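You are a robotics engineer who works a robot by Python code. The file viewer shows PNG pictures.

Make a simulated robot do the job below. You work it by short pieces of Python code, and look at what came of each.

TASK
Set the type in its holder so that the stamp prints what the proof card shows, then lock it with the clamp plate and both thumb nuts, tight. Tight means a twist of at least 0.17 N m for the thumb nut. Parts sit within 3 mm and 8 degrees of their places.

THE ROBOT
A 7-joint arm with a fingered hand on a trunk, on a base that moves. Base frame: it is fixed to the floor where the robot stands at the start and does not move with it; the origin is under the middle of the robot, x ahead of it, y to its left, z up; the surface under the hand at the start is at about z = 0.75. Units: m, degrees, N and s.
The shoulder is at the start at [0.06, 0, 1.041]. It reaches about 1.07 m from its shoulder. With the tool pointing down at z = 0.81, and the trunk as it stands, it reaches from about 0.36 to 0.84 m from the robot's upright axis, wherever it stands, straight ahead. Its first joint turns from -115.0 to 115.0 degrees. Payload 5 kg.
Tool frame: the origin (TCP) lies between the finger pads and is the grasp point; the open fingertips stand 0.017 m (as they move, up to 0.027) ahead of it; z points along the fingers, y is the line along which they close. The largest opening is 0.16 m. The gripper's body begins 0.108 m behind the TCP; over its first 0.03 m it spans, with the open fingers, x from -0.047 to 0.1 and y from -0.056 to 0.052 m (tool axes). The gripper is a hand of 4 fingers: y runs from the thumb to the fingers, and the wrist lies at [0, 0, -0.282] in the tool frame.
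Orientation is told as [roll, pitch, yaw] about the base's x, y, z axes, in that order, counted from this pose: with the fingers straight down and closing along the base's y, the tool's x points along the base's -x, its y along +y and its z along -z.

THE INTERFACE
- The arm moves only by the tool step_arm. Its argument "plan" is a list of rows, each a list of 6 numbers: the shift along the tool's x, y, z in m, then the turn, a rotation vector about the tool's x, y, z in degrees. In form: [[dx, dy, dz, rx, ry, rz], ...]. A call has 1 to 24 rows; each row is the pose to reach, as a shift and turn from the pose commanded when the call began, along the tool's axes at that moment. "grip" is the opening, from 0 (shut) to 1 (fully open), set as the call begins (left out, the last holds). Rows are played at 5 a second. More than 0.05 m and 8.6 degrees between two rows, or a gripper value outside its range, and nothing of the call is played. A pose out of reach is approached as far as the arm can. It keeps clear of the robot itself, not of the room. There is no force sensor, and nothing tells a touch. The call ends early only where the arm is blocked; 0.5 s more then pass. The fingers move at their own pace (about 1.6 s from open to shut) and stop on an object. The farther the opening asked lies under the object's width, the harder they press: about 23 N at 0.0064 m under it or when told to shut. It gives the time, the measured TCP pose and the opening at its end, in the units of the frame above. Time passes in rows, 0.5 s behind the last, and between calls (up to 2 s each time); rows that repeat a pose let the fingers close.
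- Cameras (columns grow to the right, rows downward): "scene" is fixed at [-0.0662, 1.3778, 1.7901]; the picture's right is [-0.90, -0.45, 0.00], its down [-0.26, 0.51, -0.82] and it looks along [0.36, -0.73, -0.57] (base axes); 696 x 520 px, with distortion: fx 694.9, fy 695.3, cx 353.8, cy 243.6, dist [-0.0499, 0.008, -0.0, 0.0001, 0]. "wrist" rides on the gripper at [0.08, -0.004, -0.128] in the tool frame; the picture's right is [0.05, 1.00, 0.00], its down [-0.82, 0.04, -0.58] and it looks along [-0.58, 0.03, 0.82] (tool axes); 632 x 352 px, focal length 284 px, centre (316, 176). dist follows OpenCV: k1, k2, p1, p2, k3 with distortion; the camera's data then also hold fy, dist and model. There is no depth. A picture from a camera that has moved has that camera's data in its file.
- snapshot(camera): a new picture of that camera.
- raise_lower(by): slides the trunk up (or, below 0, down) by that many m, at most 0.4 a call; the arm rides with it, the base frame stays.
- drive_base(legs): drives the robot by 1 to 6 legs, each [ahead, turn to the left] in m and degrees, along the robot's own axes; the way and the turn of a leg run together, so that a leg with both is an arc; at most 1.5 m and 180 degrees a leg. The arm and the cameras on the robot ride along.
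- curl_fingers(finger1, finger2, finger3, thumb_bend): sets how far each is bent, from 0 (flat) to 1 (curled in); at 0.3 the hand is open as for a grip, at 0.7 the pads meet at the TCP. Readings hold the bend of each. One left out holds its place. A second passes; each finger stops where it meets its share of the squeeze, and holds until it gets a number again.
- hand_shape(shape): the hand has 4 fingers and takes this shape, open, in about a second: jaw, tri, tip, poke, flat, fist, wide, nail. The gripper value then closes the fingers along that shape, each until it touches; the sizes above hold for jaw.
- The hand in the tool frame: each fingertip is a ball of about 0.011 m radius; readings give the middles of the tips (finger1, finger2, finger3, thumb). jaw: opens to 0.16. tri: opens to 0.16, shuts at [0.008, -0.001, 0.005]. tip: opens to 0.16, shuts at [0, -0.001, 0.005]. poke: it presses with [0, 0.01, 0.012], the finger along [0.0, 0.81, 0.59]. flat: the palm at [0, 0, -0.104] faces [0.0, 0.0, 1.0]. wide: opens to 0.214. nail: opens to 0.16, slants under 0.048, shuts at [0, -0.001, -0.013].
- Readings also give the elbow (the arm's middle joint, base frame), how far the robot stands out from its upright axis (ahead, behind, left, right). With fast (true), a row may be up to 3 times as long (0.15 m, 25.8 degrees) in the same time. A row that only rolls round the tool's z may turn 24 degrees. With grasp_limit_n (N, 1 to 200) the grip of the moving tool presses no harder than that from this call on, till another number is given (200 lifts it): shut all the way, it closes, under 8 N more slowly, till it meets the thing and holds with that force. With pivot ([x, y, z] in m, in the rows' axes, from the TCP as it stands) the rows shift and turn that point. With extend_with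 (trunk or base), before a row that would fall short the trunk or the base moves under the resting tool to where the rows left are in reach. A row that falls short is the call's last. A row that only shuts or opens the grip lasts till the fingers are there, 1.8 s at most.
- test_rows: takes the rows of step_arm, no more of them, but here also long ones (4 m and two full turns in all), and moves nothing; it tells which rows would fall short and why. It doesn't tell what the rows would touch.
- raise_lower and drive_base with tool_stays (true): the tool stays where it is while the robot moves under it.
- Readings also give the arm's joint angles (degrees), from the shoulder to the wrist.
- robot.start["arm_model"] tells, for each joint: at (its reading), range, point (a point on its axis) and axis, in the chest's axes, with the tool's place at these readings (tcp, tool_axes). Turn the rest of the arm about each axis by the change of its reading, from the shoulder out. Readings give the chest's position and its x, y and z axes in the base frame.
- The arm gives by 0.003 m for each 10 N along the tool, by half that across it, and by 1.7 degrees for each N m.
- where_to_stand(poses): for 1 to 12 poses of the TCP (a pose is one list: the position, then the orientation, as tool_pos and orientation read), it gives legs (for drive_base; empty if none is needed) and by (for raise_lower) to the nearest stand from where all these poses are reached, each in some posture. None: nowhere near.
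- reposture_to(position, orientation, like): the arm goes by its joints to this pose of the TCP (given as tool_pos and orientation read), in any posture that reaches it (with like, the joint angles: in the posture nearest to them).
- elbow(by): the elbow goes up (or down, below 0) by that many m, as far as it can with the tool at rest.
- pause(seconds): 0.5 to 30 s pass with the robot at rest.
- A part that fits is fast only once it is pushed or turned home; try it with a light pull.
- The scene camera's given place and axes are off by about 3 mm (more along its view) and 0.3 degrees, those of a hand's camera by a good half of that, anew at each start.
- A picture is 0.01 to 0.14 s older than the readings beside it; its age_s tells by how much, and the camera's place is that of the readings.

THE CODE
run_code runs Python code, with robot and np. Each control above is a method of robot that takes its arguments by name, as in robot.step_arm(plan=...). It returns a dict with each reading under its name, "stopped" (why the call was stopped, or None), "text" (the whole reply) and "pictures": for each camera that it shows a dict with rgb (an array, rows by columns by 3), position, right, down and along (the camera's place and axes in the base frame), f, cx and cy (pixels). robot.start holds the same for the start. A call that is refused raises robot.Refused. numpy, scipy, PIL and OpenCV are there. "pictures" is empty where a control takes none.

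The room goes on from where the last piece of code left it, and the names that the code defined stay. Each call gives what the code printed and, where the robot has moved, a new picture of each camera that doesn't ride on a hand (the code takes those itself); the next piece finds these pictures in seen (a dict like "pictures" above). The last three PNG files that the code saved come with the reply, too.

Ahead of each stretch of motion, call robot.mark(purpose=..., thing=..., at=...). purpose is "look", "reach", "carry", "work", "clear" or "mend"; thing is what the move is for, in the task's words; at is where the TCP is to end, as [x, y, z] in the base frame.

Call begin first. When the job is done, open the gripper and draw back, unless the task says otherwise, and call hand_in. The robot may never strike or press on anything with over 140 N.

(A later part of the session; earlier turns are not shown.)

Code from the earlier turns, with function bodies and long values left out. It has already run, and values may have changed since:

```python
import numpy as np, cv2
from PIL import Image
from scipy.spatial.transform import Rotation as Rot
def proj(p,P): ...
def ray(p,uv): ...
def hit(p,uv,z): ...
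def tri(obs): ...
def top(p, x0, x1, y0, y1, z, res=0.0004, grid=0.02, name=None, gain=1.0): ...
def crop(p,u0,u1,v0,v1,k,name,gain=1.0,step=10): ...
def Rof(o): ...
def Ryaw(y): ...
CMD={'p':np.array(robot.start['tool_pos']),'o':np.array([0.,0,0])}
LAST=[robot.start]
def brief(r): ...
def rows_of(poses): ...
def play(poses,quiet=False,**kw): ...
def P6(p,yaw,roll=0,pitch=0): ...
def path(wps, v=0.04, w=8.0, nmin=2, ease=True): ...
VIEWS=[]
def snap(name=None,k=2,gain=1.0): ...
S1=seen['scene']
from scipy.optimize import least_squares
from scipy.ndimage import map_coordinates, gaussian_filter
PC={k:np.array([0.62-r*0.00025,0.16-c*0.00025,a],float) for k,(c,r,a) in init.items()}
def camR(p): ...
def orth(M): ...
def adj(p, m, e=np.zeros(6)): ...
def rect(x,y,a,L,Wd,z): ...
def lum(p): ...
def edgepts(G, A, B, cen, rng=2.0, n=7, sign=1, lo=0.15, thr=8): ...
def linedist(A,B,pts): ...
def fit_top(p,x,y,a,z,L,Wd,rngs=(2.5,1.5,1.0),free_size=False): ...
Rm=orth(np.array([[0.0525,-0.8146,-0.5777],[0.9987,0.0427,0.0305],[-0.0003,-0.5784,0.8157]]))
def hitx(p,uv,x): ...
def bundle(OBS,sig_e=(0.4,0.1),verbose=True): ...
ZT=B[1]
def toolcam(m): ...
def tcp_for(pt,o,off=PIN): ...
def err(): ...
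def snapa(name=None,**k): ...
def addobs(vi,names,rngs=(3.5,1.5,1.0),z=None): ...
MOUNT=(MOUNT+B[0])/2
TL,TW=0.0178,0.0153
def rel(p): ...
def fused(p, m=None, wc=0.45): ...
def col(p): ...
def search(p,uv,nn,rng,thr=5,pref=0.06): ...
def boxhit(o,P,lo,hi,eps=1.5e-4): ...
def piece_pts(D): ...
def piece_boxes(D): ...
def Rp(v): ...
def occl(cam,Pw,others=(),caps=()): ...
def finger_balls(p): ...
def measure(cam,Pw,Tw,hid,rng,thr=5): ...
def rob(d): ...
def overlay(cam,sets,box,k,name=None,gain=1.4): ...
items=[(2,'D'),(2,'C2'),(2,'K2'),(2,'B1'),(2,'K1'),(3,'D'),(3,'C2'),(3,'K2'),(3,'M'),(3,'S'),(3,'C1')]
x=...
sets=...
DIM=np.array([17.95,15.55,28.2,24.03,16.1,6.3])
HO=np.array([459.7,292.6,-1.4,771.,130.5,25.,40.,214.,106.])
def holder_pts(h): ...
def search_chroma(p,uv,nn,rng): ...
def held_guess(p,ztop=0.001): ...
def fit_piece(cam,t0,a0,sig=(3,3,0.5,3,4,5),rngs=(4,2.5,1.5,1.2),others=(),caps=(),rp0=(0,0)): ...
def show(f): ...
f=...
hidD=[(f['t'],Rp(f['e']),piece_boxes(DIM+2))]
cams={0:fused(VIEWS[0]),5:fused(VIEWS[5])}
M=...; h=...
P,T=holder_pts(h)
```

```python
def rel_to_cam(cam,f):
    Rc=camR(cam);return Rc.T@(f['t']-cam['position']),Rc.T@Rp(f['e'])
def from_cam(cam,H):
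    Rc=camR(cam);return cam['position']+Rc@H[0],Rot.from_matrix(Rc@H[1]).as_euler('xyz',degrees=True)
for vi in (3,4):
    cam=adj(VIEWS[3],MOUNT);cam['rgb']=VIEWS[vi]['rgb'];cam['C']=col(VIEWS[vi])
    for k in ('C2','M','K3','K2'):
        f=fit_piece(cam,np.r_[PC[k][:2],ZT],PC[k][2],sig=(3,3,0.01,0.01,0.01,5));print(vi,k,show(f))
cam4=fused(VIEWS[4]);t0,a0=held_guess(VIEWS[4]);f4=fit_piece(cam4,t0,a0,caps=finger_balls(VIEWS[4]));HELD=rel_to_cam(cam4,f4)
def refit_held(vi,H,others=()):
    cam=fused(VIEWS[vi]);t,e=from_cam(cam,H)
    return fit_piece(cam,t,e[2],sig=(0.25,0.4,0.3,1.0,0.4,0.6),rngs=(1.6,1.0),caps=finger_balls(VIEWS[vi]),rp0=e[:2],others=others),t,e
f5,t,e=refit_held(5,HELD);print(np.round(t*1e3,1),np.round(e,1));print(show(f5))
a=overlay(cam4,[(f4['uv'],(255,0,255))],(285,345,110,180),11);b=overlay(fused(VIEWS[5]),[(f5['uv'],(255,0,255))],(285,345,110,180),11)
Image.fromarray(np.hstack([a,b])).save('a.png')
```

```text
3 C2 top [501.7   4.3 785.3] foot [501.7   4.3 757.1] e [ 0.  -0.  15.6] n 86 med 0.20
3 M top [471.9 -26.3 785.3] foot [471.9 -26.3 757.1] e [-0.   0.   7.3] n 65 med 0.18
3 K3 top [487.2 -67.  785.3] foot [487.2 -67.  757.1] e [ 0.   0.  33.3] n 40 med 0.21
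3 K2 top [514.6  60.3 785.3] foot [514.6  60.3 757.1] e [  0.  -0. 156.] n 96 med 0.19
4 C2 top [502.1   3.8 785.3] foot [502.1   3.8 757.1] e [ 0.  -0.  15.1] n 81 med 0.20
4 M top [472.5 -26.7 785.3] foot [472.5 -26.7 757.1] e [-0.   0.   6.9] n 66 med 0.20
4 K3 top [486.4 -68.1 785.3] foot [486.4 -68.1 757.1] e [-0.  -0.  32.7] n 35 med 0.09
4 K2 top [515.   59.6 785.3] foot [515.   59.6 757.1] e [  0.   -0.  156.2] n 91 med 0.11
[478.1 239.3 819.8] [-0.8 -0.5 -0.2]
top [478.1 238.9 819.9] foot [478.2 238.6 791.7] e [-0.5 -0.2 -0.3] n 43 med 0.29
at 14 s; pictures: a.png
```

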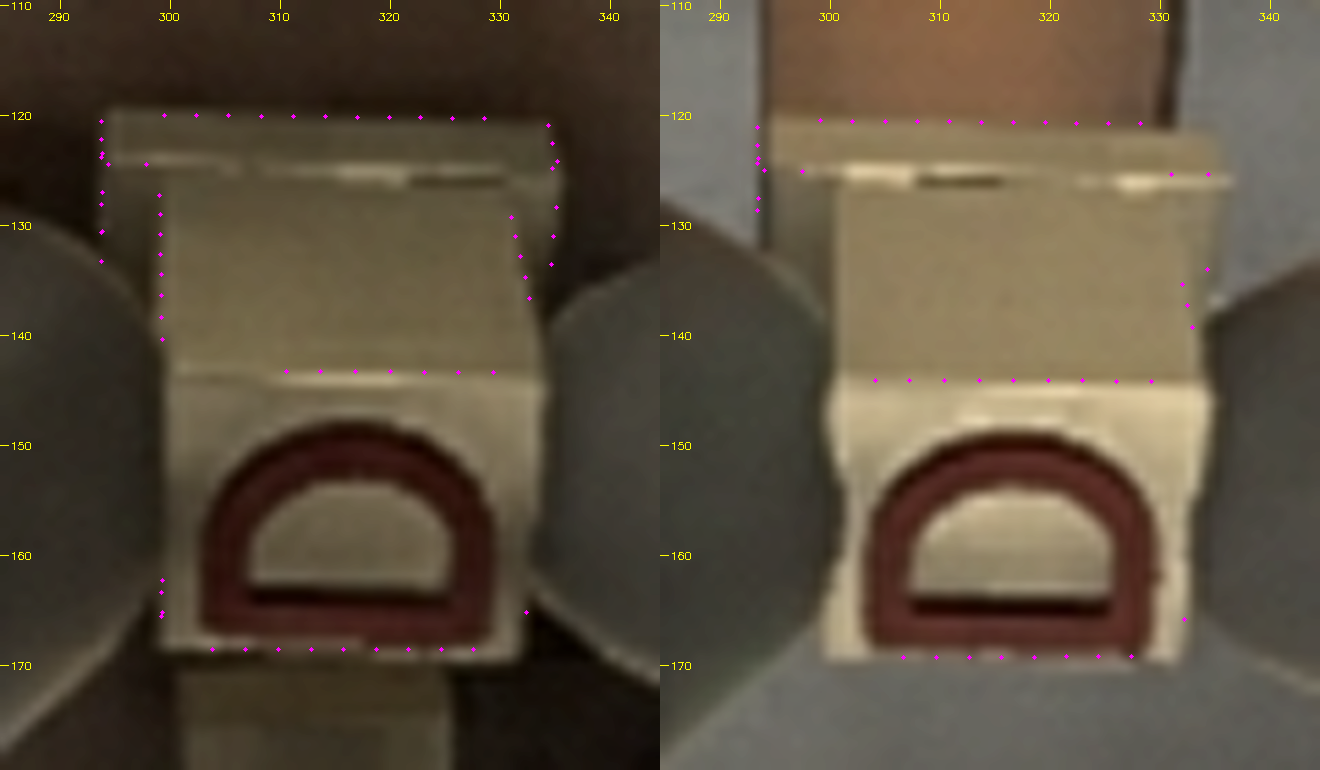

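```python
# holder: x,y,angle,z, slot len, slot width, pitch, outer len, label len, label inner, label outer
HO=np.array([459.9,292.2,-1.39,769.,131.8,25.8,40.3,214.5,92.,39.5,52.])
def holder_pts(h):
    SL,SW,PT,OL,LL,L1,L2=np.asarray(h[4:11])*1e-3;P=[];T=[]
    def seg(a,b,n,lo=0.04):
        a=np.array(a);b=np.array(b)
        for f in np.linspace(lo,1-lo,n): P.append(a+(b-a)*f);T.append((b-a)/np.linalg.norm(b-a))
    for s in (1,-1):
        for t in (1,-1):
            seg([s*PT/2+t*SW/2,-SL/2,0],[s*PT/2+t*SW/2,SL/2,0],40);seg([s*PT/2-SW/2,t*SL/2,0],[s*PT/2+SW/2,t*SL/2,0],14,0.1)
            seg([s*L1,t*LL/2,0.0003],[s*L2,t*LL/2,0.0003],8,0.15)
        seg([-0.05,s*OL/2,0],[0.05,s*OL/2,0],30)
        seg([s*L1,-LL/2,0.0003],[s*L1,LL/2,0.0003],24)
    R=Rp([0,0,h[2]]);return np.array([h[0],h[1],h[3]])*1e-3+np.array(P)@R.T,np.array(T)@R.T
def hcoord(h,P):  # holder axes, mm: across (up of the letters), along (+y), height
    return (np.asarray(P)*1e3-[h[0],h[1],h[3]])@Rp([0,0,h[2]])
def hworld(h,c): return (np.array([h[0],h[1],h[3]])+Rp([0,0,h[2]])@np.asarray(c,float))*1e-3
HV={0:[],5:[(f5['t'],Rp(f5['e']),piece_boxes(DIM+1.5))]}
def holder_bundle(h0,views,rngs=(2.2,1.4,1.1)):
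    cams={v:fused(VIEWS[v]) for v in views};n=len(views);x=np.r_[h0,np.zeros(6*n)]
    for rng in rngs:
        P,T=holder_pts(x[:11]);M={}
        for i,v in enumerate(views):
            c=adj(cams[v],np.zeros(6),x[11+6*i:17+6*i]);M[v]=measure(c,P,T,occl(c,P,HV[v],[(a,b+0.0005) for a,b in finger_balls(VIEWS[v])]),rng*(1 if v else 0.6))
        def res(x):
            P,T=holder_pts(x[:11]);out=[(x[:11]-h0)/5,x[11:]/np.tile([.45]*3+[.07]*3,n)]
            for i,v in enumerate(views):
                c=adj(cams[v],np.zeros(6),x[11+6*i:17+6*i]);out.append(0.5*rob(((proj(c,P)-M[v][0])*M[v][1]).sum(1)[M[v][2]]/0.4))
            return np.concatenate(out)
        r=least_squares(res,x);x=r.x
    print(np.round(x[:11],2).tolist(),'sd z',np.sqrt(np.linalg.inv(r.jac.T@r.jac)[3,3]).round(2))
    for i,v in enumerate(views): print(' ',v,np.round(x[11+6*i:17+6*i],2),M[v][2].sum())
    return x[:11]
HO=holder_bundle(HO,[0,5])
def fit_holder(vi,others,rngs=(3,1.6,1.1)):
    cam=fused(VIEWS[vi]);h=HO.copy();caps=[(a,b+0.0005) for a,b in finger_balls(VIEWS[vi])]
    for rng in rngs:
        P,T=holder_pts(h);q,nn,ok=measure(cam,P,T,occl(cam,P,others,caps),rng)
        def res(x):
            P,T=holder_pts(np.r_[x,HO[4:]]);return np.r_[0.5*rob(((proj(cam,P)-q)*nn).sum(1)[ok]/(0.4 if rng<2 else 0.9)),(x-HO[:4])/[2,2,0.5,0.5]]
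        h=np.r_[least_squares(res,h[:4]).x,HO[4:]]
    return h,proj(cam,holder_pts(h)[0])[ok]
h5,uv=fit_holder(5,HV[5]);print(np.round(h5[:4],2),'foot in holder',np.round(hcoord(h5,f5['foot']),2))
overlay(fused(VIEWS[5]),[(uv,(0,255,255))],(180,400,0,200),5,'a.png')
```

```text
[459.75, 292.06, -1.42, 771.35, 131.25, 25.6, 39.79, 211.61, 90.65, 39.49, 52.0] sd z 1.03
  0 [ 0.46  0.01  0.19  0.   -0.06 -0.01] 347
  5 [-0.46 -0.01 -0.21  0.01  0.02  0.02] 154
[460.26 292.08  -1.47 771.57] foot in holder [ 19.25 -52.99  20.1 ]
at 14 s; pictures: a.png
```

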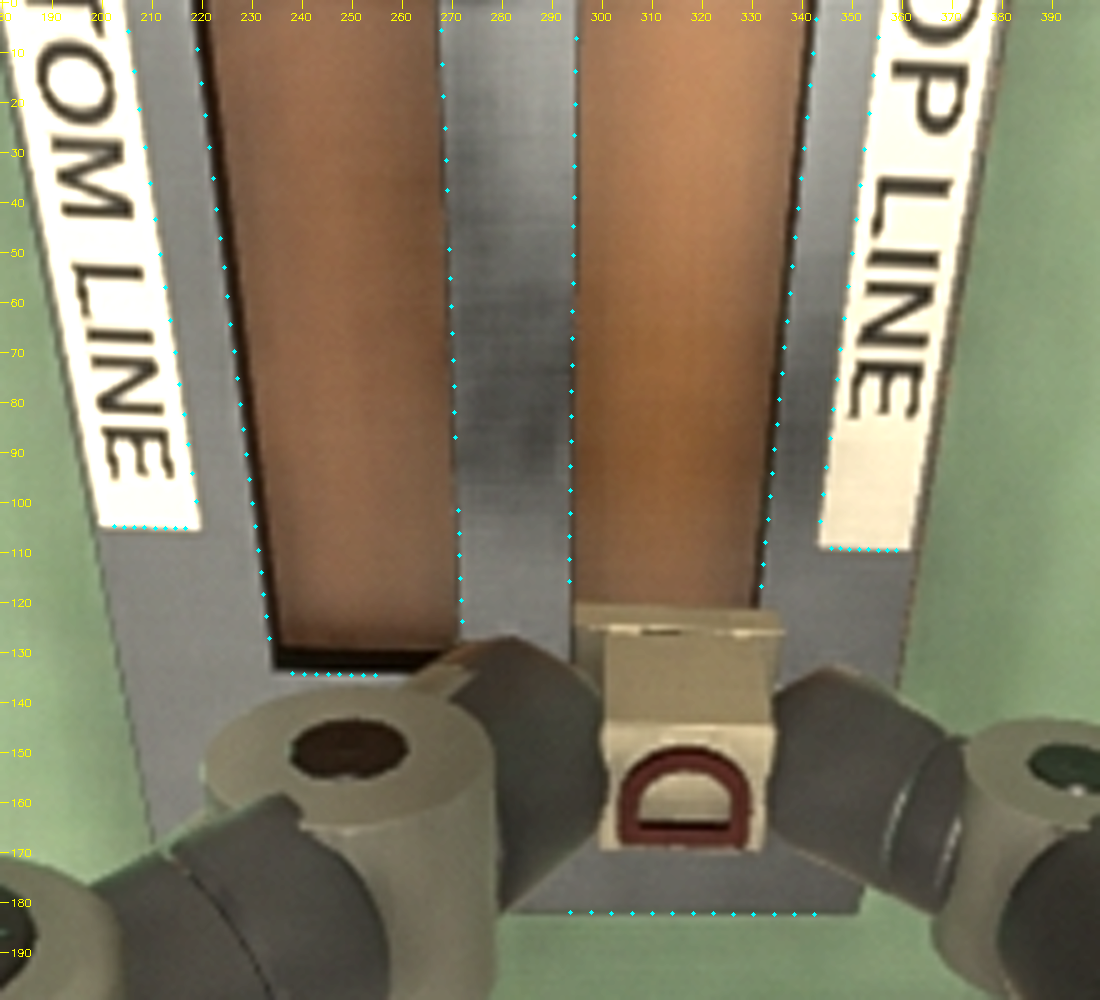

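```python
HO[3]=771.0;HO[4:7]=[131.3,25.65,39.9]
PLACED={}   # name -> (across, along) in holder axes
DEPTH=6.3
def placed_boxes(h,grow=1.5):
    return [(hworld(h,[a,b,DIM[2]-DEPTH]),Rp([0,0,h[2]]),piece_boxes(DIM+grow)) for a,b in PLACED.values()]
STAT=[]
def check(name='a.png',box=(200,420,20,200),k=5):
    global HELD
    snap();vi=len(VIEWS)-1;col(VIEWS[vi]);cam=fused(VIEWS[vi])
    f,t,e=refit_held(vi,HELD)
    HV[vi]=[(f['t'],Rp(f['e']),piece_boxes(DIM+1.5))]+placed_boxes(HO)
    h,uv=fit_holder(vi,HV[vi])
    c=hcoord(h,f['foot']);c0=hcoord(h,t+Rp(e)@np.array([0,0,-DIM[2]*1e-3]))
    true=hworld(HO,hcoord(h,cam['tool_pos']))
    STAT.append((vi,CMD['p'].copy(),true))
    print('view',vi,'foot',np.round(c,2),'(prior',np.round(c0,2),') top',np.round(hcoord(h,f['t']),2),'e',np.round(f['e']-[0,0,h[2]],1),'med %.2f'%f['med'],'holder',np.round(h[:4]-HO[:4],2),'tcp-cmd',np.round((true-CMD['p'])*1e3,2))
    if name: overlay(cam,[(uv,(0,255,255)),(f['uv'],(255,0,255))],box,k,name)
    return c,f,h
def hmove(d): return Rp([0,0,HO[2]])@np.asarray(d,float)*1e-3
print('tcp-cmd',(hworld(HO,hcoord(h5,VIEWS[5]['tool_pos']))-CMD['p'])*1e3)
c=CMD['p']+hmove([0.7,-2,-17.5])
r=play(path([np.r_[c,CMD['o']]],v=0.008))
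c,f,h=check()
```

```text
tcp-cmd [-0.57050708  0.6008157  -2.16591494]
t 14.6 pos [0.4795, 0.2365, 0.8032] ori [3.4, -0.1, -91.6] open 0.0146 stop None | cmd [0.4797 0.236  0.8045] [  3.5   0.  -91.4]
   tips [[0.0295, 0.1031, 0.0021], [0.0011, 0.0166, 0.0054], [-0.0304, 0.103, 0.0014], [0.0005, -0.02, 0.0044]] J [-32.7, 24.9, -2.6, 118.1, -11.7, 39.7, 23.0]
view 6 foot [ 21.11 -55.31   4.09] (prior [ 20.82 -55.02   4.1 ] ) top [ 20.8  -55.07  32.29] e [-0.5 -0.6  0.3] med 0.22 holder [ 0.15 -0.1   0.03 -0.12] tcp-cmd [-0.33  0.61 -1.18]
at 15 s; pictures: scene, a.png
```

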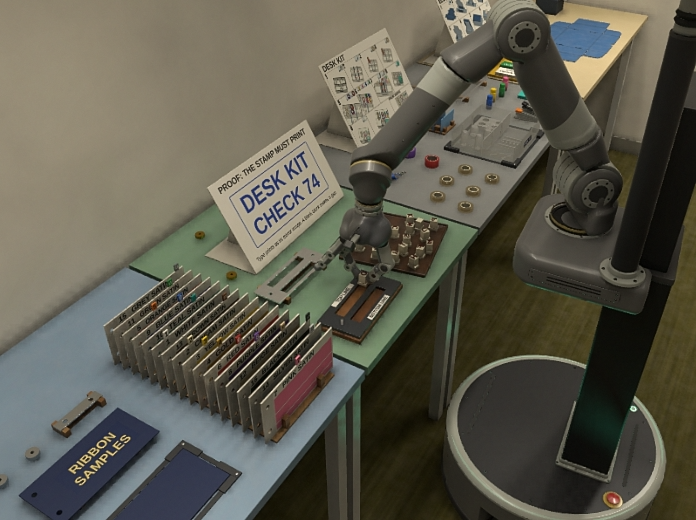

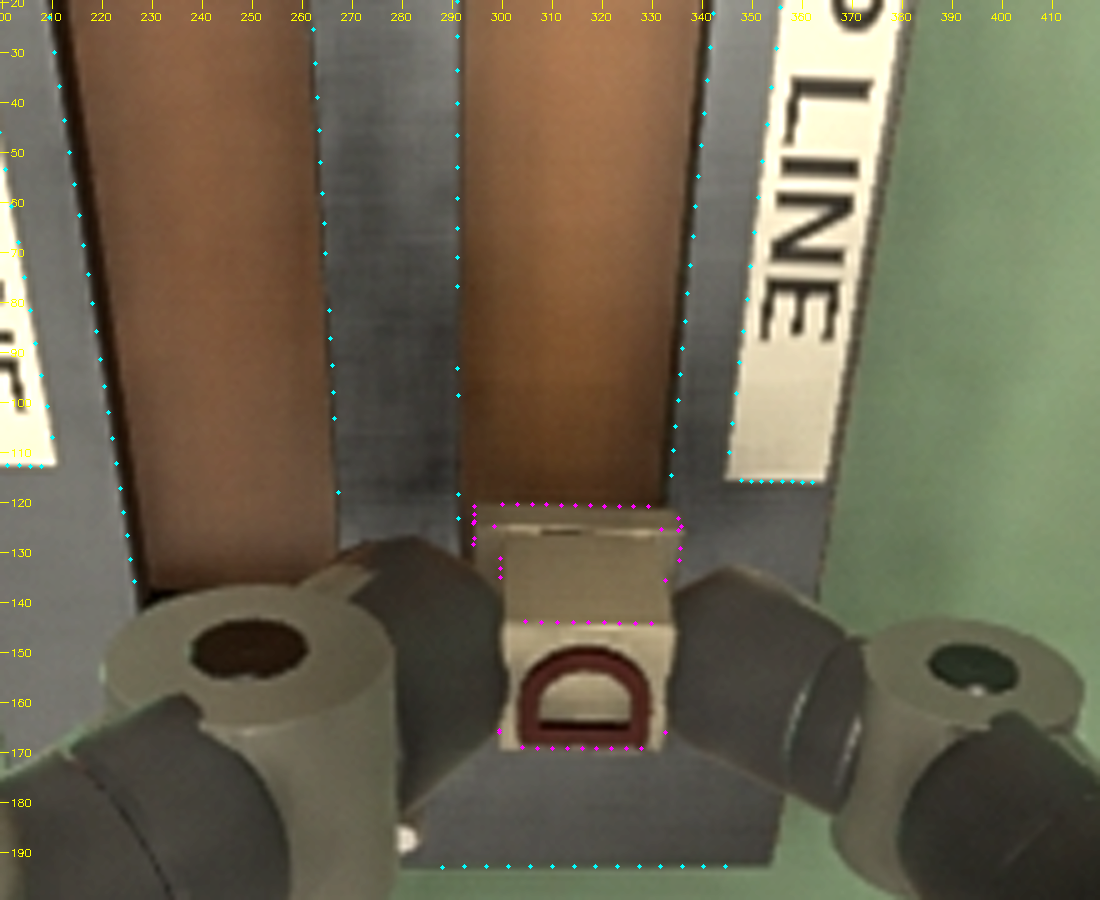

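```python
p0=CMD['p'].copy();o=CMD['o']
r=play([np.r_[p0+hmove(d),o] for d in ([-1.1,0,-1.5],[-1.1,0,-4.5],[-1.1,0,-8])])
c,f,h=check(box=(255,375,90,190),k=9)
```

```text
t 15.6 pos [0.4787, 0.237, 0.7956] ori [3.4, -0.1, -91.6] open 0.0146 stop None | cmd [0.4786 0.236  0.7965] [  3.5   0.  -91.4]
   tips [[0.0295, 0.1031, 0.0021], [0.0011, 0.0166, 0.0054], [-0.0304, 0.103, 0.0014], [0.0005, -0.02, 0.0044]] J [-32.9, 25.7, -2.5, 118.3, -11.5, 38.5, 23.6]
view 7 foot [ 19.81 -54.44  -3.38] (prior [ 19.53 -54.12  -3.43] ) top [ 19.47 -54.17  24.82] e [-0.5 -0.7  0.5] med 0.23 holder [ 0.04 -0.45 -0.01 -0.3 ] tcp-cmd [ 0.12  1.44 -0.6 ]
at 16 s; pictures: scene, a.png
```

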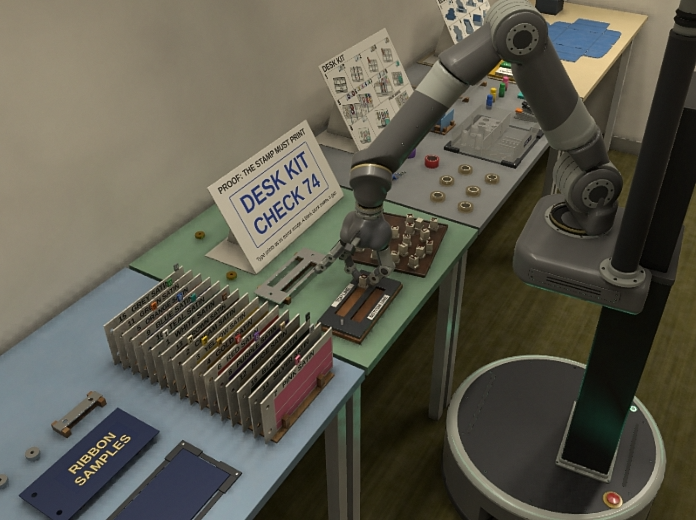

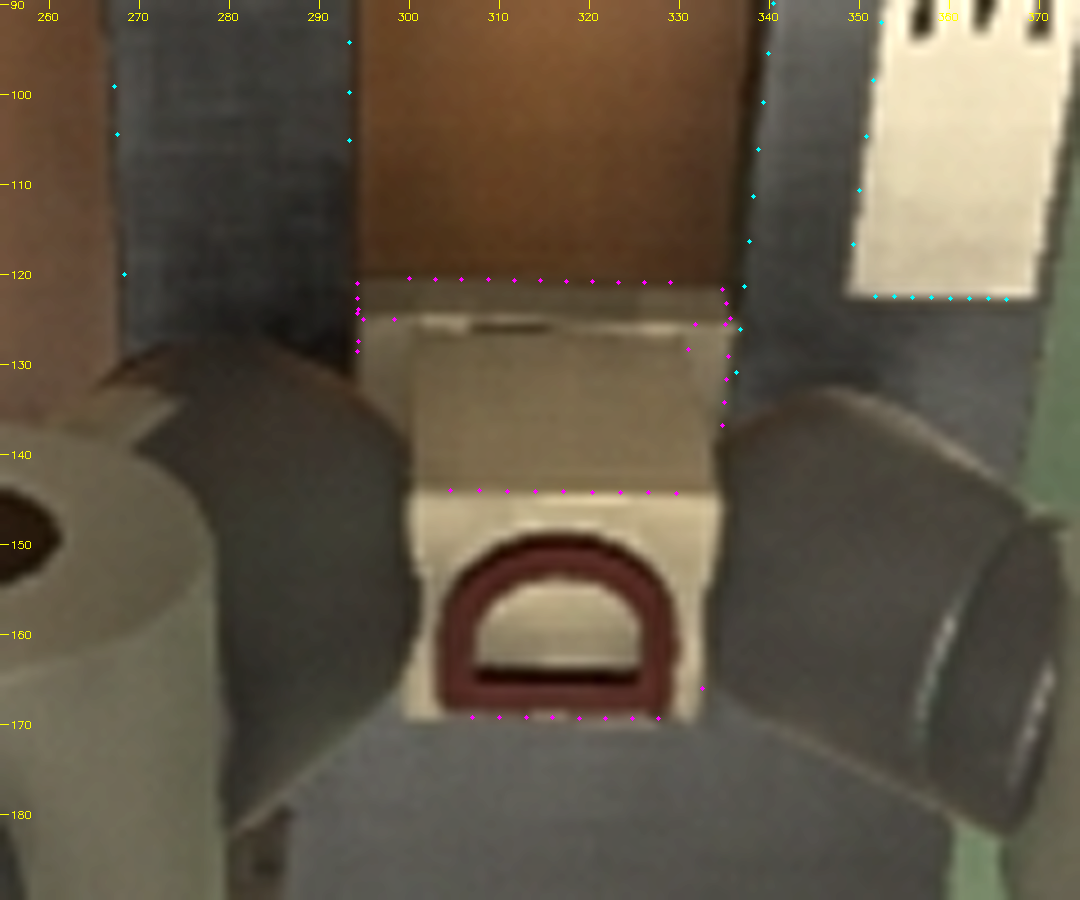

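```python
p0=CMD['p'].copy();o=CMD['o']
r=play([np.r_[p0+hmove(d),o] for d in ([0,-2.4,-1.0],[0,-3.6,-2.6])])
c,f,h=check(box=(255,375,90,190),k=9)
```

```text
t 16.3 pos [0.4784, 0.2334, 0.7951] ori [3.4, -0.1, -91.5] open 0.0146 stop None | cmd [0.4785 0.2324 0.7939] [  3.5   0.  -91.4]
   tips [[0.0295, 0.1031, 0.0021], [0.0011, 0.0166, 0.0054], [-0.0304, 0.103, 0.0014], [0.0005, -0.02, 0.0044]] J [-32.3, 25.7, -2.5, 118.8, -11.2, 37.9, 23.1]
view 8 foot [ 20.   -57.03  -4.66] (prior [ 19.69 -57.94  -4.8 ] ) top [ 19.59 -57.53  23.54] e [ 1.  -0.8  0.5] med 0.20 holder [ 0.6  -0.47 -0.06  0.76] tcp-cmd [-0.6   1.47  0.44]
at 16 s; pictures: scene, a.png
```

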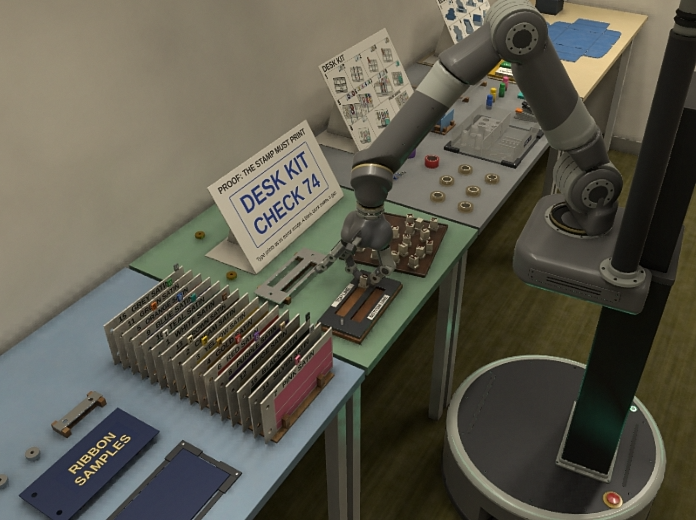

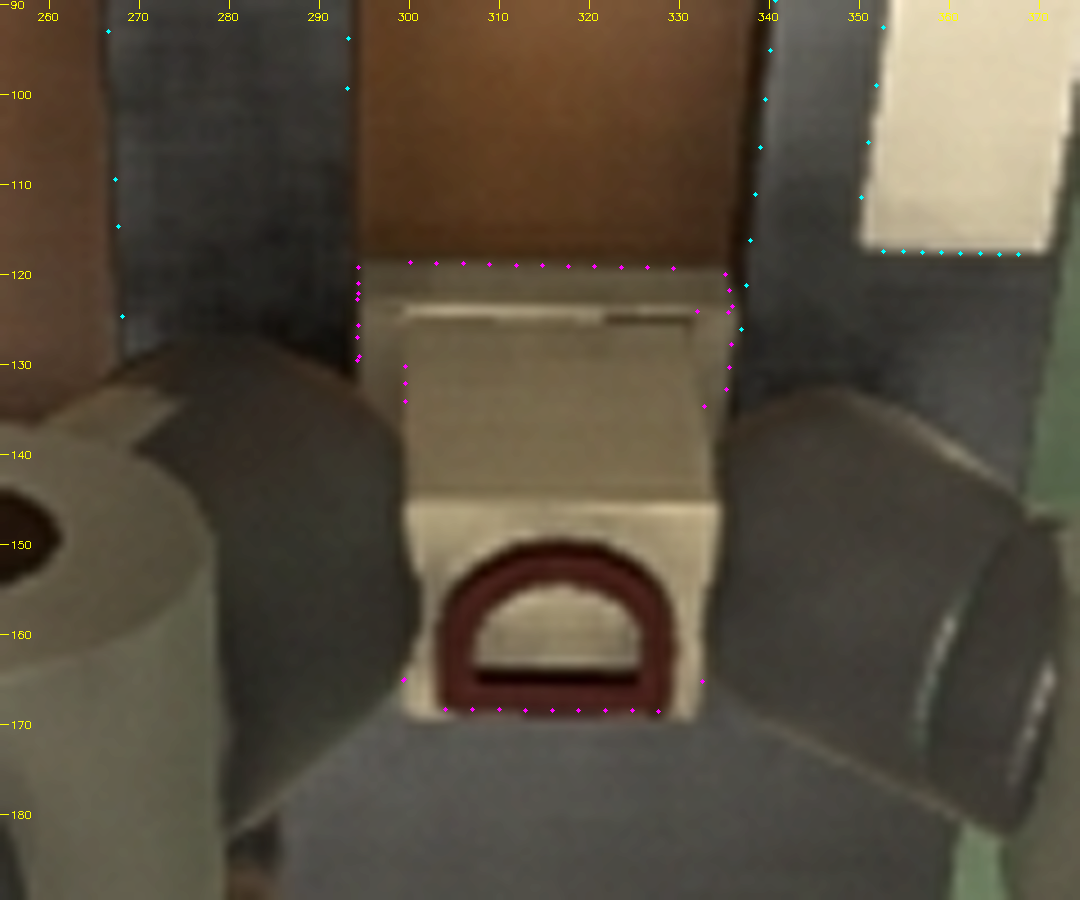

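```python
PC['K3']=np.array([0.4865,-0.0665,33.3])
CTa=toolcam(MOUNT)
for nm,uv,x in [('th dip',(233.5,149),0.0145),('th pip',(141,193),0.017),('f dip',(411.5,154.5),0.012),('f pip',(478,211),0.014)]:
    P_=hitx(CTa,uv,x);print(nm,np.round(P_,4),'mm/px',round((P_-CTa['position'])@CTa['along']/284.4*1e3,3))
def hand_pts(op=0.028,idle=True):
    # spheres (tool frame) of the pinching fingers at an opening
    yf=0.0110+op/2;yt=-0.013-op/2
    f=np.array([0,yf,0.0063]);t=np.array([0,yt,0.0042]);out=[]
    fd=f+[0,0.0195,-0.0175];td=t+[0,-0.0095,-0.0215]
    for a in np.linspace(0,1,6): out+=[(f+(fd-f)*a,0.010),(t+(td-t)*a,0.0125)]
    for a in np.linspace(0,1,6): out+=[(fd+a*np.array([0,0.014,-0.04]),0.011),(td+a*np.array([0,-0.023,-0.036]),0.013)]
    for th in np.linspace(0,2*np.pi,20,endpoint=False):
        for xx in (-1,-.5,0,.5,1):
            out+=[(fd+[xx*0.012,0.0105*np.cos(th),0.0105*np.sin(th)],0.0),(td+[xx*0.0145,0.0135*np.cos(th),0.0135*np.sin(th)],0.0)]
    if idle: out+=[(np.array([s*0.03,0.124,-0.014]),0.010) for s in (1,-1)]+[(np.array([s*0.03,0.103,0.002]),0.010) for s in (1,-1)]
    return np.array([c for c,_ in out]),np.array([r for _,r in out])
def boxdist(P,lo,hi):
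    d=np.maximum(lo-P,P-hi);return np.linalg.norm(np.maximum(d,0),axis=1)+np.minimum(d.max(1),0)
FH_=np.array([0,0.0168,0.0056])  # finger ball centre when holding
def grasp_pose(k,roll,depth,lat=0.,flip=False,xy=None,z=None):
    a=PC[k][2]+(180 if flip else 0);yaw=(a-90+262)%360-262
    if yaw<-258 and k=='K1': pass
    o=np.array([roll,0,yaw]);R=Rof(o)
    mid=np.array([0,-0.0002,0.005]);c=np.r_[PC[k][:2] if xy is None else xy,0]+R[:,0]*lat
    p=c-R@mid;p[2]=(ZT if z is None else z)-depth-(R@FH_)[2]
    return p,o
def clearance(k,p,o,present,op=0.028):
    C,rad=hand_pts(op);Pw=p+C@Rof(o).T;best=(9,None)
    for j in present:
        if j==k: continue
        Pl=(Pw-np.r_[PC[j][:2],ZT])@Rp([0,0,PC[j][2]])
        bx=piece_boxes(DIM)[:2 if j[0]=='B' else 3]
        d=min((boxdist(Pl,lo,hi)-rad).min() for lo,hi in bx)
        if d<best[0]: best=(round(d*1e3,1)/1e3,j)
    return best
TRAY=[k for k in PC if k!='D']
for k in TRAY:
    if k in 'YFMP': continue
    s='%-3s'%k
    for roll,dep in ((3.5,0.005),(9,0.003)):
        for lat in (-0.0025,0,0.0025):
            p,o=grasp_pose(k,roll,dep,lat);d,j=clearance(k,p,o,TRAY);s+=' %5.1f %-2s'%(d*1e3,j)
        s+=' |'
    print(s,'yaw %.0f'%o[2])
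```

```text
th dip [ 0.0145 -0.037  -0.0193] mm/px 0.44
th pip [ 0.017  -0.059  -0.0545] mm/px 0.332
f dip [ 0.012   0.0448 -0.013 ] mm/px 0.473
f pip [ 0.014   0.0568 -0.0537] mm/px 0.354
K1   -8.1 T   -8.1 T   -7.9 T  |   1.9 4    2.0 T    2.1 T  | yaw 96
E1   -1.7 M   -1.0 M    0.2 M  |   6.5 M    6.9 M    7.2 C2 | yaw -215
I    -9.1 B1 -11.0 B1 -13.2 B1 | -10.1 B1 -12.3 B1 -13.3 B1 | yaw -98
C1   20.4 I   18.3 I   16.3 I  |  20.3 I   18.2 I   16.2 I  | yaw -78
B1    0.8 I    3.3 I    3.4 4  |   0.8 I    1.0 C1   1.7 C1 | yaw 20
4    -8.1 F   -8.1 F   -7.4 F  |   0.3 Y    0.5 Y   -0.3 K1 | yaw -253
K2    2.1 E1   1.8 F   -0.3 F  |  -0.3 E1  -0.3 E1  -0.3 E1 | yaw 67
C2   -1.4 B1   0.2 M    1.8 M  |  -2.1 M   -1.6 M    0.8 M  | yaw -74
K3   -1.6 C1  -1.1 C1  -0.5 B2 |   3.4 B2   1.3 B2  -0.7 B2 | yaw -57
B2   -9.6 M   -7.2 M   -4.9 M  |  -8.9 M   -6.6 M   -4.4 M  | yaw -4
T    -6.2 E1  -6.1 B1  -6.1 B1 |  -2.1 F   -0.7 F   -0.5 H  | yaw -111
S    -6.4 E1  -7.3 E1  -8.0 E1 |  -0.7 7   -0.1 7    1.7 E2 | yaw -63
7    -0.5 S   -0.7 K2  -1.3 K2 |   3.1 S    3.0 S    3.3 S  | yaw -39
H    -4.6 4   -6.0 4   -7.1 4  |   3.0 4    1.9 Y    0.9 Y  | yaw -105
E2   -6.1 B2  -6.1 B2  -6.1 B2 |   1.4 F   -1.0 F   -3.4 F  | yaw -163
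at 16 s; pictures: none, as the robot has not moved
```

```python
import itertools,functools
def grasp_pose(k,roll,depth,lat=0.,turn=0,ysh=0.,xy=None,z=None):
    a=PC[k][2]+turn;yaw=(a-90+266)%360-266
    o=np.array([roll,0,yaw]);R=Rof(o)
    mid=np.array([0,-0.0005+ysh*-1,0.005]);c=np.r_[PC[k][:2] if xy is None else xy,0]+R[:,0]*lat
    p=c-R@mid;p[2]=(ZT if z is None else z)-depth-(R@FH_)[2]
    return p,o
hand_pts=functools.lru_cache(None)(hand_pts)
@functools.lru_cache(None)
def clr1(k,j,roll,lat,turn,op):
    p,o=grasp_pose(k,roll,0.0035,lat,turn);return clearance(k,p,o,[j],op)[0]
def best(k,present,turn=0,rolls=(7,9,11),op=0.027):
    b=None
    for roll in rolls:
        for lat in (0,-0.00125,0.00125,-0.0025,0.0025):
            d,j=min((clr1(k,j,roll,lat,turn,op),j) for j in present if j!=k)
            sc=min(d,0.003)-abs(lat)*0.3-abs(roll-9)*0.0001
            if b is None or sc>b[0]: b=(sc,d,j,roll,lat)
    return b
res_=[]
for Es in itertools.permutations(['E1','E2']):
  for Ks in itertools.permutations(['K1','K2','K3']):
    for Cs in itertools.permutations(['C1','C2']):
        order=[Es[0],'S',Ks[0],'B1',Ks[1],'I','T',Cs[0],'H',Es[1],'B2',Cs[1],Ks[2],'7','4']
        pres=list(TRAY);rec=[]
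        for k in order:
            b=max([best(k,pres,t,op=0.0245)+(t,) for t in (90,-90)]) if k=='B2' else max([best(k,pres,t)+(t,) for t in ((0,180) if k in('B1','I','H','S') else (0,))])
            rec.append((k,round(b[1]*1e3,1),b[2],b[3],b[4]*1e3,b[5]));pres.remove(k)
        res_.append((sum(min(x[1],2.5) for x in rec),rec))
res_.sort(key=lambda x:-x[0])
for s,rec in res_[:4]: print(round(s,1),rec)
```

```text
30.5 [('E1', np.float64(6.3), 'M', 9, 0.0, 0), ('S', np.float64(5.3), 'K2', 9, 0.0, 180), ('K1', np.float64(4.0), '4', 11, 0.0, 0), ('B1', np.float64(5.9), 'I', 9, 0.0, 180), ('K3', np.float64(3.0), 'B2', 9, -2.5, 0), ('I', np.float64(13.8), 'C2', 9, 0.0, 0), ('T', np.float64(1.1), 'F', 7, 2.5, 0), ('C1', np.float64(45.8), 'M', 9, 0.0, 0), ('H', np.float64(2.9), 'Y', 11, -1.25, 0), ('E2', np.float64(1.2), 'F', 9, -2.5, 0), ('B2', np.float64(1.3), 'P', 9, -2.5, 90), ('C2', np.float64(1.0), 'M', 7, 2.5, 0), ('K2', np.float64(7.0), 'F', 9, 0.0, 0), ('7', np.float64(8.2), 'P', 9, 0.0, 0), ('4', np.float64(0.9), 'Y', 11, 0.0, 0)]
30.5 [('E1', np.float64(6.3), 'M', 9, 0.0, 0), ('S', np.float64(5.3), 'K2', 9, 0.0, 180), ('K1', np.float64(4.0), '4', 11, 0.0, 0), ('B1', np.float64(5.9), 'I', 9, 0.0, 180), ('K3', np.float64(3.0), 'B2', 9, -2.5, 0), ('I', np.float64(13.8), 'C2', 9, 0.0, 0), ('T', np.float64(1.1), 'F', 7, 2.5, 0), ('C2', np.float64(1.0), 'M', 7, 2.5, 0), ('H', np.float64(2.9), 'Y', 11, -1.25, 0), ('E2', np.float64(1.2), 'F', 9, -2.5, 0), ('B2', np.float64(1.3), 'P', 9, -2.5, 90), ('C1', np.float64(45.8), 'M', 9, 0.0, 0), ('K2', np.float64(7.0), 'F', 9, 0.0, 0), ('7', np.float64(8.2), 'P', 9, 0.0, 0), ('4', np.float64(0.9), 'Y', 11, 0.0, 0)]
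30.5 [('E1', np.float64(6.3), 'M', 9, 0.0, 0), ('S', np.float64(5.3), 'K2', 9, 0.0, 180), ('K2', np.float64(7.0), 'F', 9, 0.0, 0), ('B1', np.float64(5.9), 'I', 9, 0.0, 180), ('K3', np.float64(3.0), 'B2', 9, -2.5, 0), ('I', np.float64(13.8), 'C2', 9, 0.0, 0), ('T', np.float64(1.1), 'F', 7, 2.5, 0), ('C1', np.float64(45.8), 'M', 9, 0.0, 0), ('H', np.float64(2.9), 'Y', 11, -1.25, 0), ('E2', np.float64(1.2), 'F', 9, -2.5, 0), ('B2', np.float64(1.3), 'P', 9, -2.5, 90), ('C2', np.float64(1.0), 'M', 7, 2.5, 0), ('K1', np.float64(3.6), '4', 9, 0.0, 0), ('7', np.float64(8.2), 'P', 9, 0.0, 0), ('4', np.float64(0.9), 'Y', 11, 0.0, 0)]
30.5 [('E1', np.float64(6.3), 'M', 9, 0.0, 0), ('S', np.float64(5.3), 'K2', 9, 0.0, 180), ('K2', np.float64(7.0), 'F', 9, 0.0, 0), ('B1', np.float64(5.9), 'I', 9, 0.0, 180), ('K3', np.float64(3.0), 'B2', 9, -2.5, 0), ('I', np.float64(13.8), 'C2', 9, 0.0, 0), ('T', np.float64(1.1), 'F', 7, 2.5, 0), ('C2', np.float64(1.0), 'M', 7, 2.5, 0), ('H', np.float64(2.9), 'Y', 11, -1.25, 0), ('E2', np.float64(1.2), 'F', 9, -2.5, 0), ('B2', np.float64(1.3), 'P', 9, -2.5, 90), ('C1', np.float64(45.8), 'M', 9, 0.0, 0), ('K1', np.float64(3.6), '4', 9, 0.0, 0), ('7', np.float64(8.2), 'P', 9, 0.0, 0), ('4', np.float64(0.9), 'Y', 11, 0.0, 0)]
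at 16 s; pictures: none, as the robot has not moved
```

```python
def face(vi,k,turn=0,res=0.00006,zoff=0.001):
    cam=fused(VIEWS[vi]);f=fit_piece(cam,np.r_[PC[k][:2],ZT],PC[k][2],sig=(3,3,0.01,0.01,0.01,3))
    g=np.arange(0.011,-0.011,-res);X,Y=np.meshgrid(g,g,indexing='ij');P=np.stack([X,Y,np.full_like(X,zoff)],-1)@Rp([0,0,f['e'][2]+turn]).T+f['t']
    uv=proj(cam,P).astype(np.float32);return cv2.remap(VIEWS[vi]['rgb'],uv[...,0],uv[...,1],cv2.INTER_CUBIC)
Image.fromarray(np.vstack([np.hstack([face(v,k,t) for v,k in ((3,'S'),(1,'S'),(1,'H'),(3,'I'))]) for t in (0,180)])).save('a.png')
Image.fromarray(np.vstack([np.hstack([face(1,k,res=0.0001) for k in ks]) for ks in (('E1','S','K1','K2','K3','T'),('C1','C2','H','E2','7','4'))])).save('b.png')
```

```text
at 16 s; pictures: a.png, b.png
```

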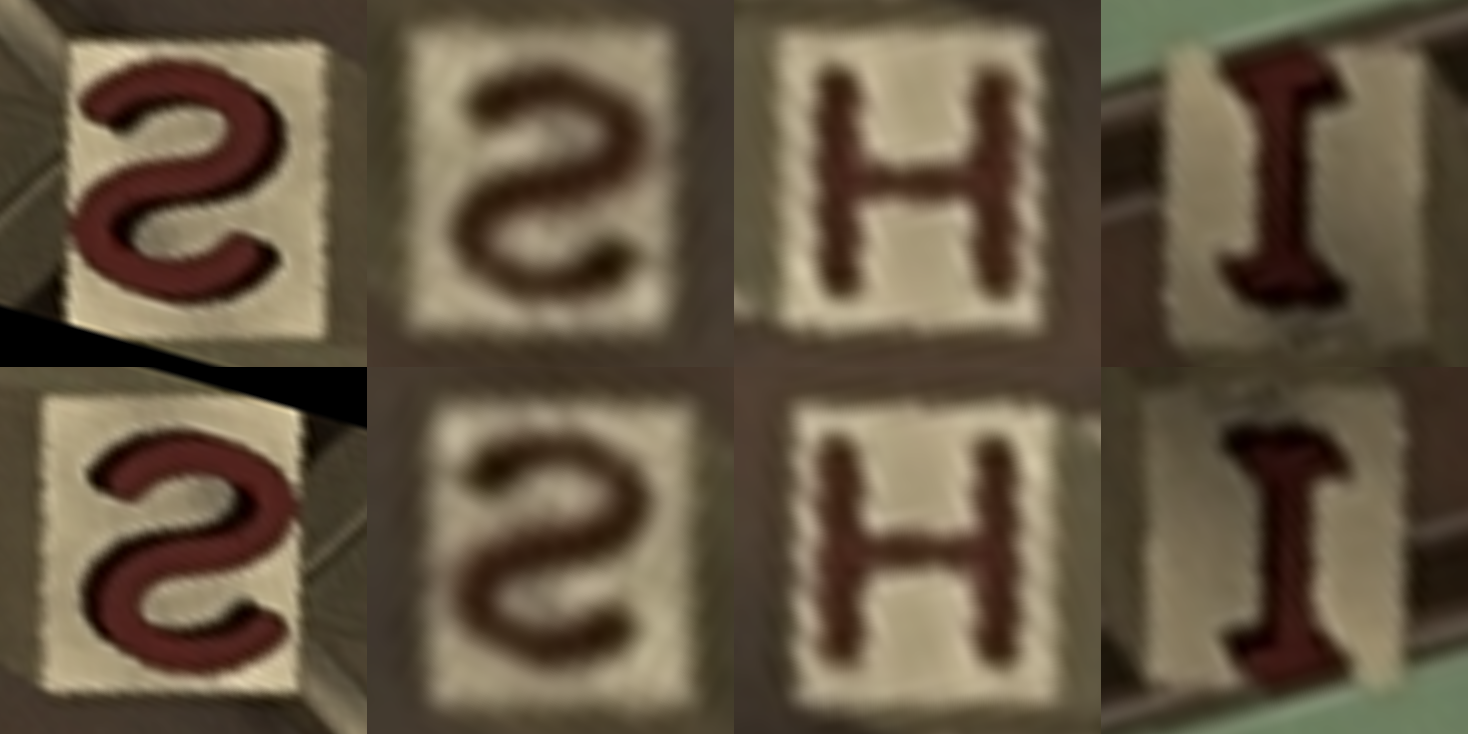

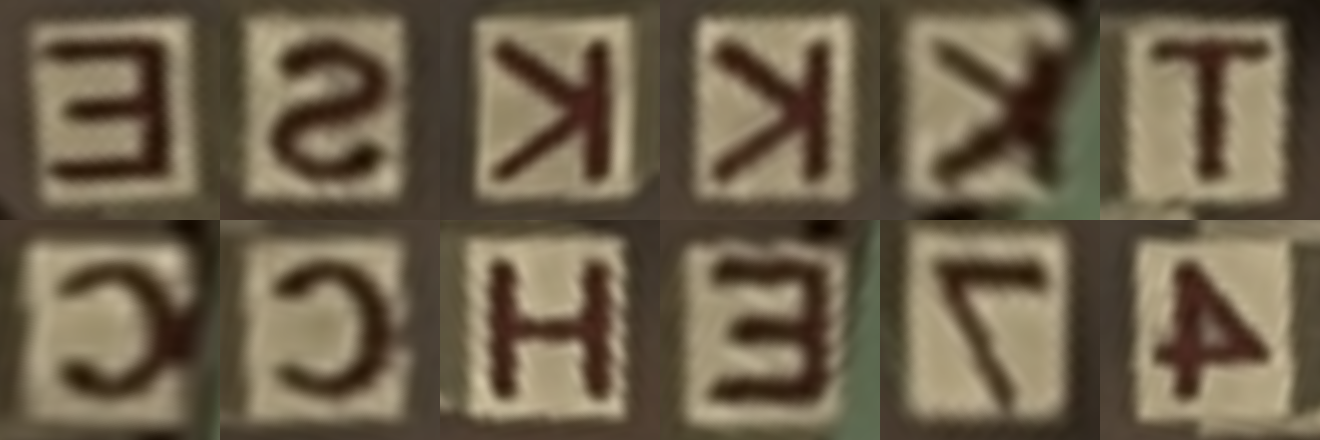

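```python
PLACED['D']=(20.0,-57.1)
def tcp_fused(cam):
    # TCP implied by a (calibrated) camera pose
    Ca=toolcam(MOUNT);Rca=camR(Ca)@Rot.from_rotvec([0.07,-0.02,0],degrees=True).as_matrix()
    Rt=camR(cam)@Rca.T;return cam['position']-Rt@(Ca['position']+np.array([-0.0003,-0.0004,0.0002])),Rt
G={}
def go_pick(k,label,roll=9,lat=0.,turn=0,depth=0.004,op=0.028,release=True,hov=0.025,yawadd=0,relshift=(0,0,0),relop=None,v=0.04):
    p,o=grasp_pose(k,roll,depth,lat,turn);o[2]+=yawadd;G.update(k=k,roll=roll,lat=lat,turn=turn,depth=depth,o=o,label=label,op=op)
    p0=CMD['p']+hmove(relshift);o0=CMD['o'].copy()
    top_=max(p0[2],p[2])+0.05
    d=p-p0;d[2]=0;u=d/np.linalg.norm(d)
    w=[np.r_[p0+[0,0,0.018],o0],np.r_[p0[:2]+u[:2]*0.025,top_-0.005,o0+(o-o0)*0.1],np.r_[p[:2]-u[:2]*0.02,top_-0.002,o0+(o-o0)*0.93],np.r_[p+[0,0,hov],o]]
    pl=path(w,v=v,w=8.3)
    tr=robot.test_rows(plan=rows_of(pl[-24:]))['text'].split('\n')[0]
    if 'every row is in reach' not in tr: print(tr);return
    if release:
        robot.mark(purpose='clear',thing=G.get('held','type'),at=[float(x) for x in p0+[0,0,0.018]])
        first=[np.r_[p0,o0]]*2+[np.r_[p0+[0,0,0.004],o0]]
        robot.mark(purpose='reach',thing=label,at=[float(x) for x in p])
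        r=play(first+pl,grip=op/0.16)
    else:
        robot.mark(purpose='reach',thing=label,at=[float(x) for x in p]);r=play(pl,grip=op/0.16)
    return look_piece()
def look_piece(name='a.png',rngs=(5,3,1.5,1.2)):
    k=G['k'];snap();vi=len(VIEWS)-1;col(VIEWS[vi]);cam=fused(VIEWS[vi])
    oth=[(np.r_[PC[j][:2],ZT],Rp([0,0,PC[j][2]]),piece_boxes(DIM+1)) for j in TRAY if j!=k]
    f=fit_piece(cam,np.r_[PC[k][:2],ZT],PC[k][2],sig=(3,3,0.01,0.01,0.01,1.0),rngs=rngs,others=oth,caps=finger_balls(VIEWS[vi]))
    tcp,Rt=tcp_fused(cam)
    p,o=grasp_pose(k,G['roll'],G['depth'],G['lat'],G['turn'],xy=f['t'][:2])
    G.update(f=f,goal=p,d=p-tcp,vi=vi,tcp=tcp)
    print(k,'seen-map',np.round((f['t'][:2]-PC[k][:2])*1e3,1),round(f['e'][2]-PC[k][2],1),'n',f['n'],'med %.2f'%f['med'],'to go',np.round(G['d']*1e3,1),'tool',np.round(Rt.T@G['d']*1e3,1),'tcp-cmd',np.round((tcp-CMD['p'])*1e3,1))
    if name: overlay(cam,[(f['uv'],(255,0,255))],(216,416,60,200),5,name)
G['held']='type D'
go_pick('E1','type E')
```

```text
t 21.7 pos [0.5705, 0.0524, 0.8105] ori [8.8, 0.0, 144.4] open 0.0275 stop None | cmd [0.5704 0.0536 0.8092] [   9.     0.  -215.4]
   tips [[0.0294, 0.1242, -0.0145], [-0.0001, 0.0234, 0.0062], [-0.0291, 0.1232, -0.0136], [-0.0003, -0.0268, 0.0043]] J [-36.1, 37.6, -34.5, 103.6, 1.4, 60.3, 104.0]
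E1 seen-map [1.7 2.4] -0.0 n 2 med 0.05 to go [  3.1   2.3 -26.4] tool [ 1.2 -7.7 25.5] tcp-cmd [-1.3  0.1  1.4]
at 22 s; pictures: scene, a.png
```

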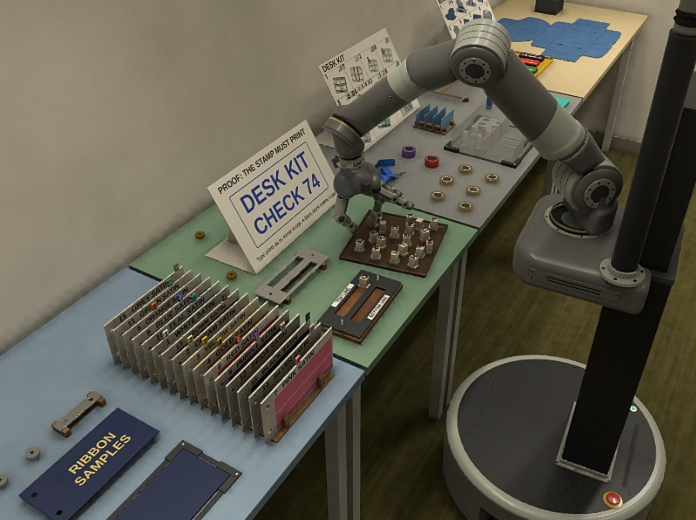

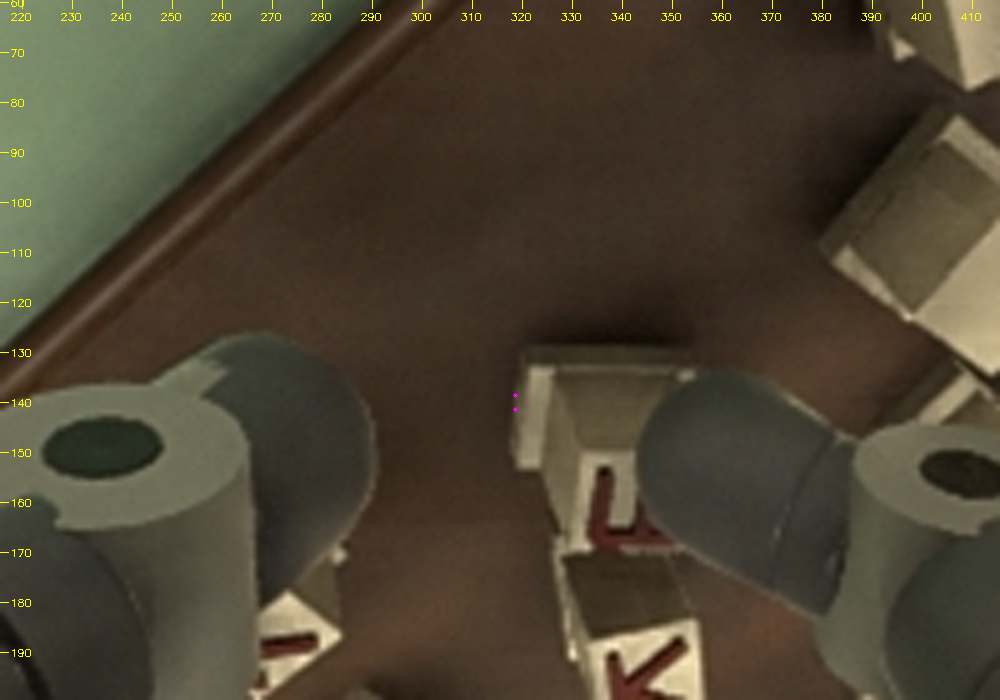

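```python
print(LAST[0]['text'])
vi=len(VIEWS)-1;cam=fused(VIEWS[vi]);print(rel(VIEWS[vi]))
P,T=piece_pts(DIM)
sets=[(proj(cam,rect(*PC[k],TL,TW,ZT)),(0,255,255)) for k in TRAY]
overlay(cam,sets,(0,632,0,352),2,'a.png')
S=robot.snapshot(camera='scene')['pictures']['scene']
Image.fromarray(np.hstack([crop(S,330,460,190,320,5,None,gain=1.4),crop(S1,330,460,190,320,5,None,gain=1.4)])).save('c.png')
```

```text
t: 21.7
tool_pos: [0.5705, 0.0524, 0.8105]
orientation: [8.8, 0.0, 144.4]
opening: 0.0275
shape: tip
bend: [0.02, 0.63, 0.02, 0.63]
fingertips: [[0.0294, 0.1242, -0.0145], [-0.0001, 0.0234, 0.0062], [-0.0291, 0.1232, -0.0136], [-0.0003, -0.0268, 0.0043]]
joint angles: [-36.1, 37.6, -34.5, 103.6, 1.4, 60.3, 104.0]
elbow: [0.2856, 0.1354, 1.3268]
joints allow a turn about the tool's z of: [140.0, -320.0]
trunk travel left (down, up): [-0.65, 0.34]
robot x, y, heading: [0.0004, -0.0013, 0.1]
stands out: [0.678, 0.302, 0.345, 0.345]
chest position: [-0.0004, -0.0011, 1.0408]
chest axes: [[1.0, 0.0, -0.0001], [0.0, 1.0, 0.0], [0.0001, 0.0, 1.0]]
(array([ 0.077 , -0.0048, -0.1286]), array([0.05, 0.06, 0.11]))
at 22 s; pictures: a.png, c.png
```

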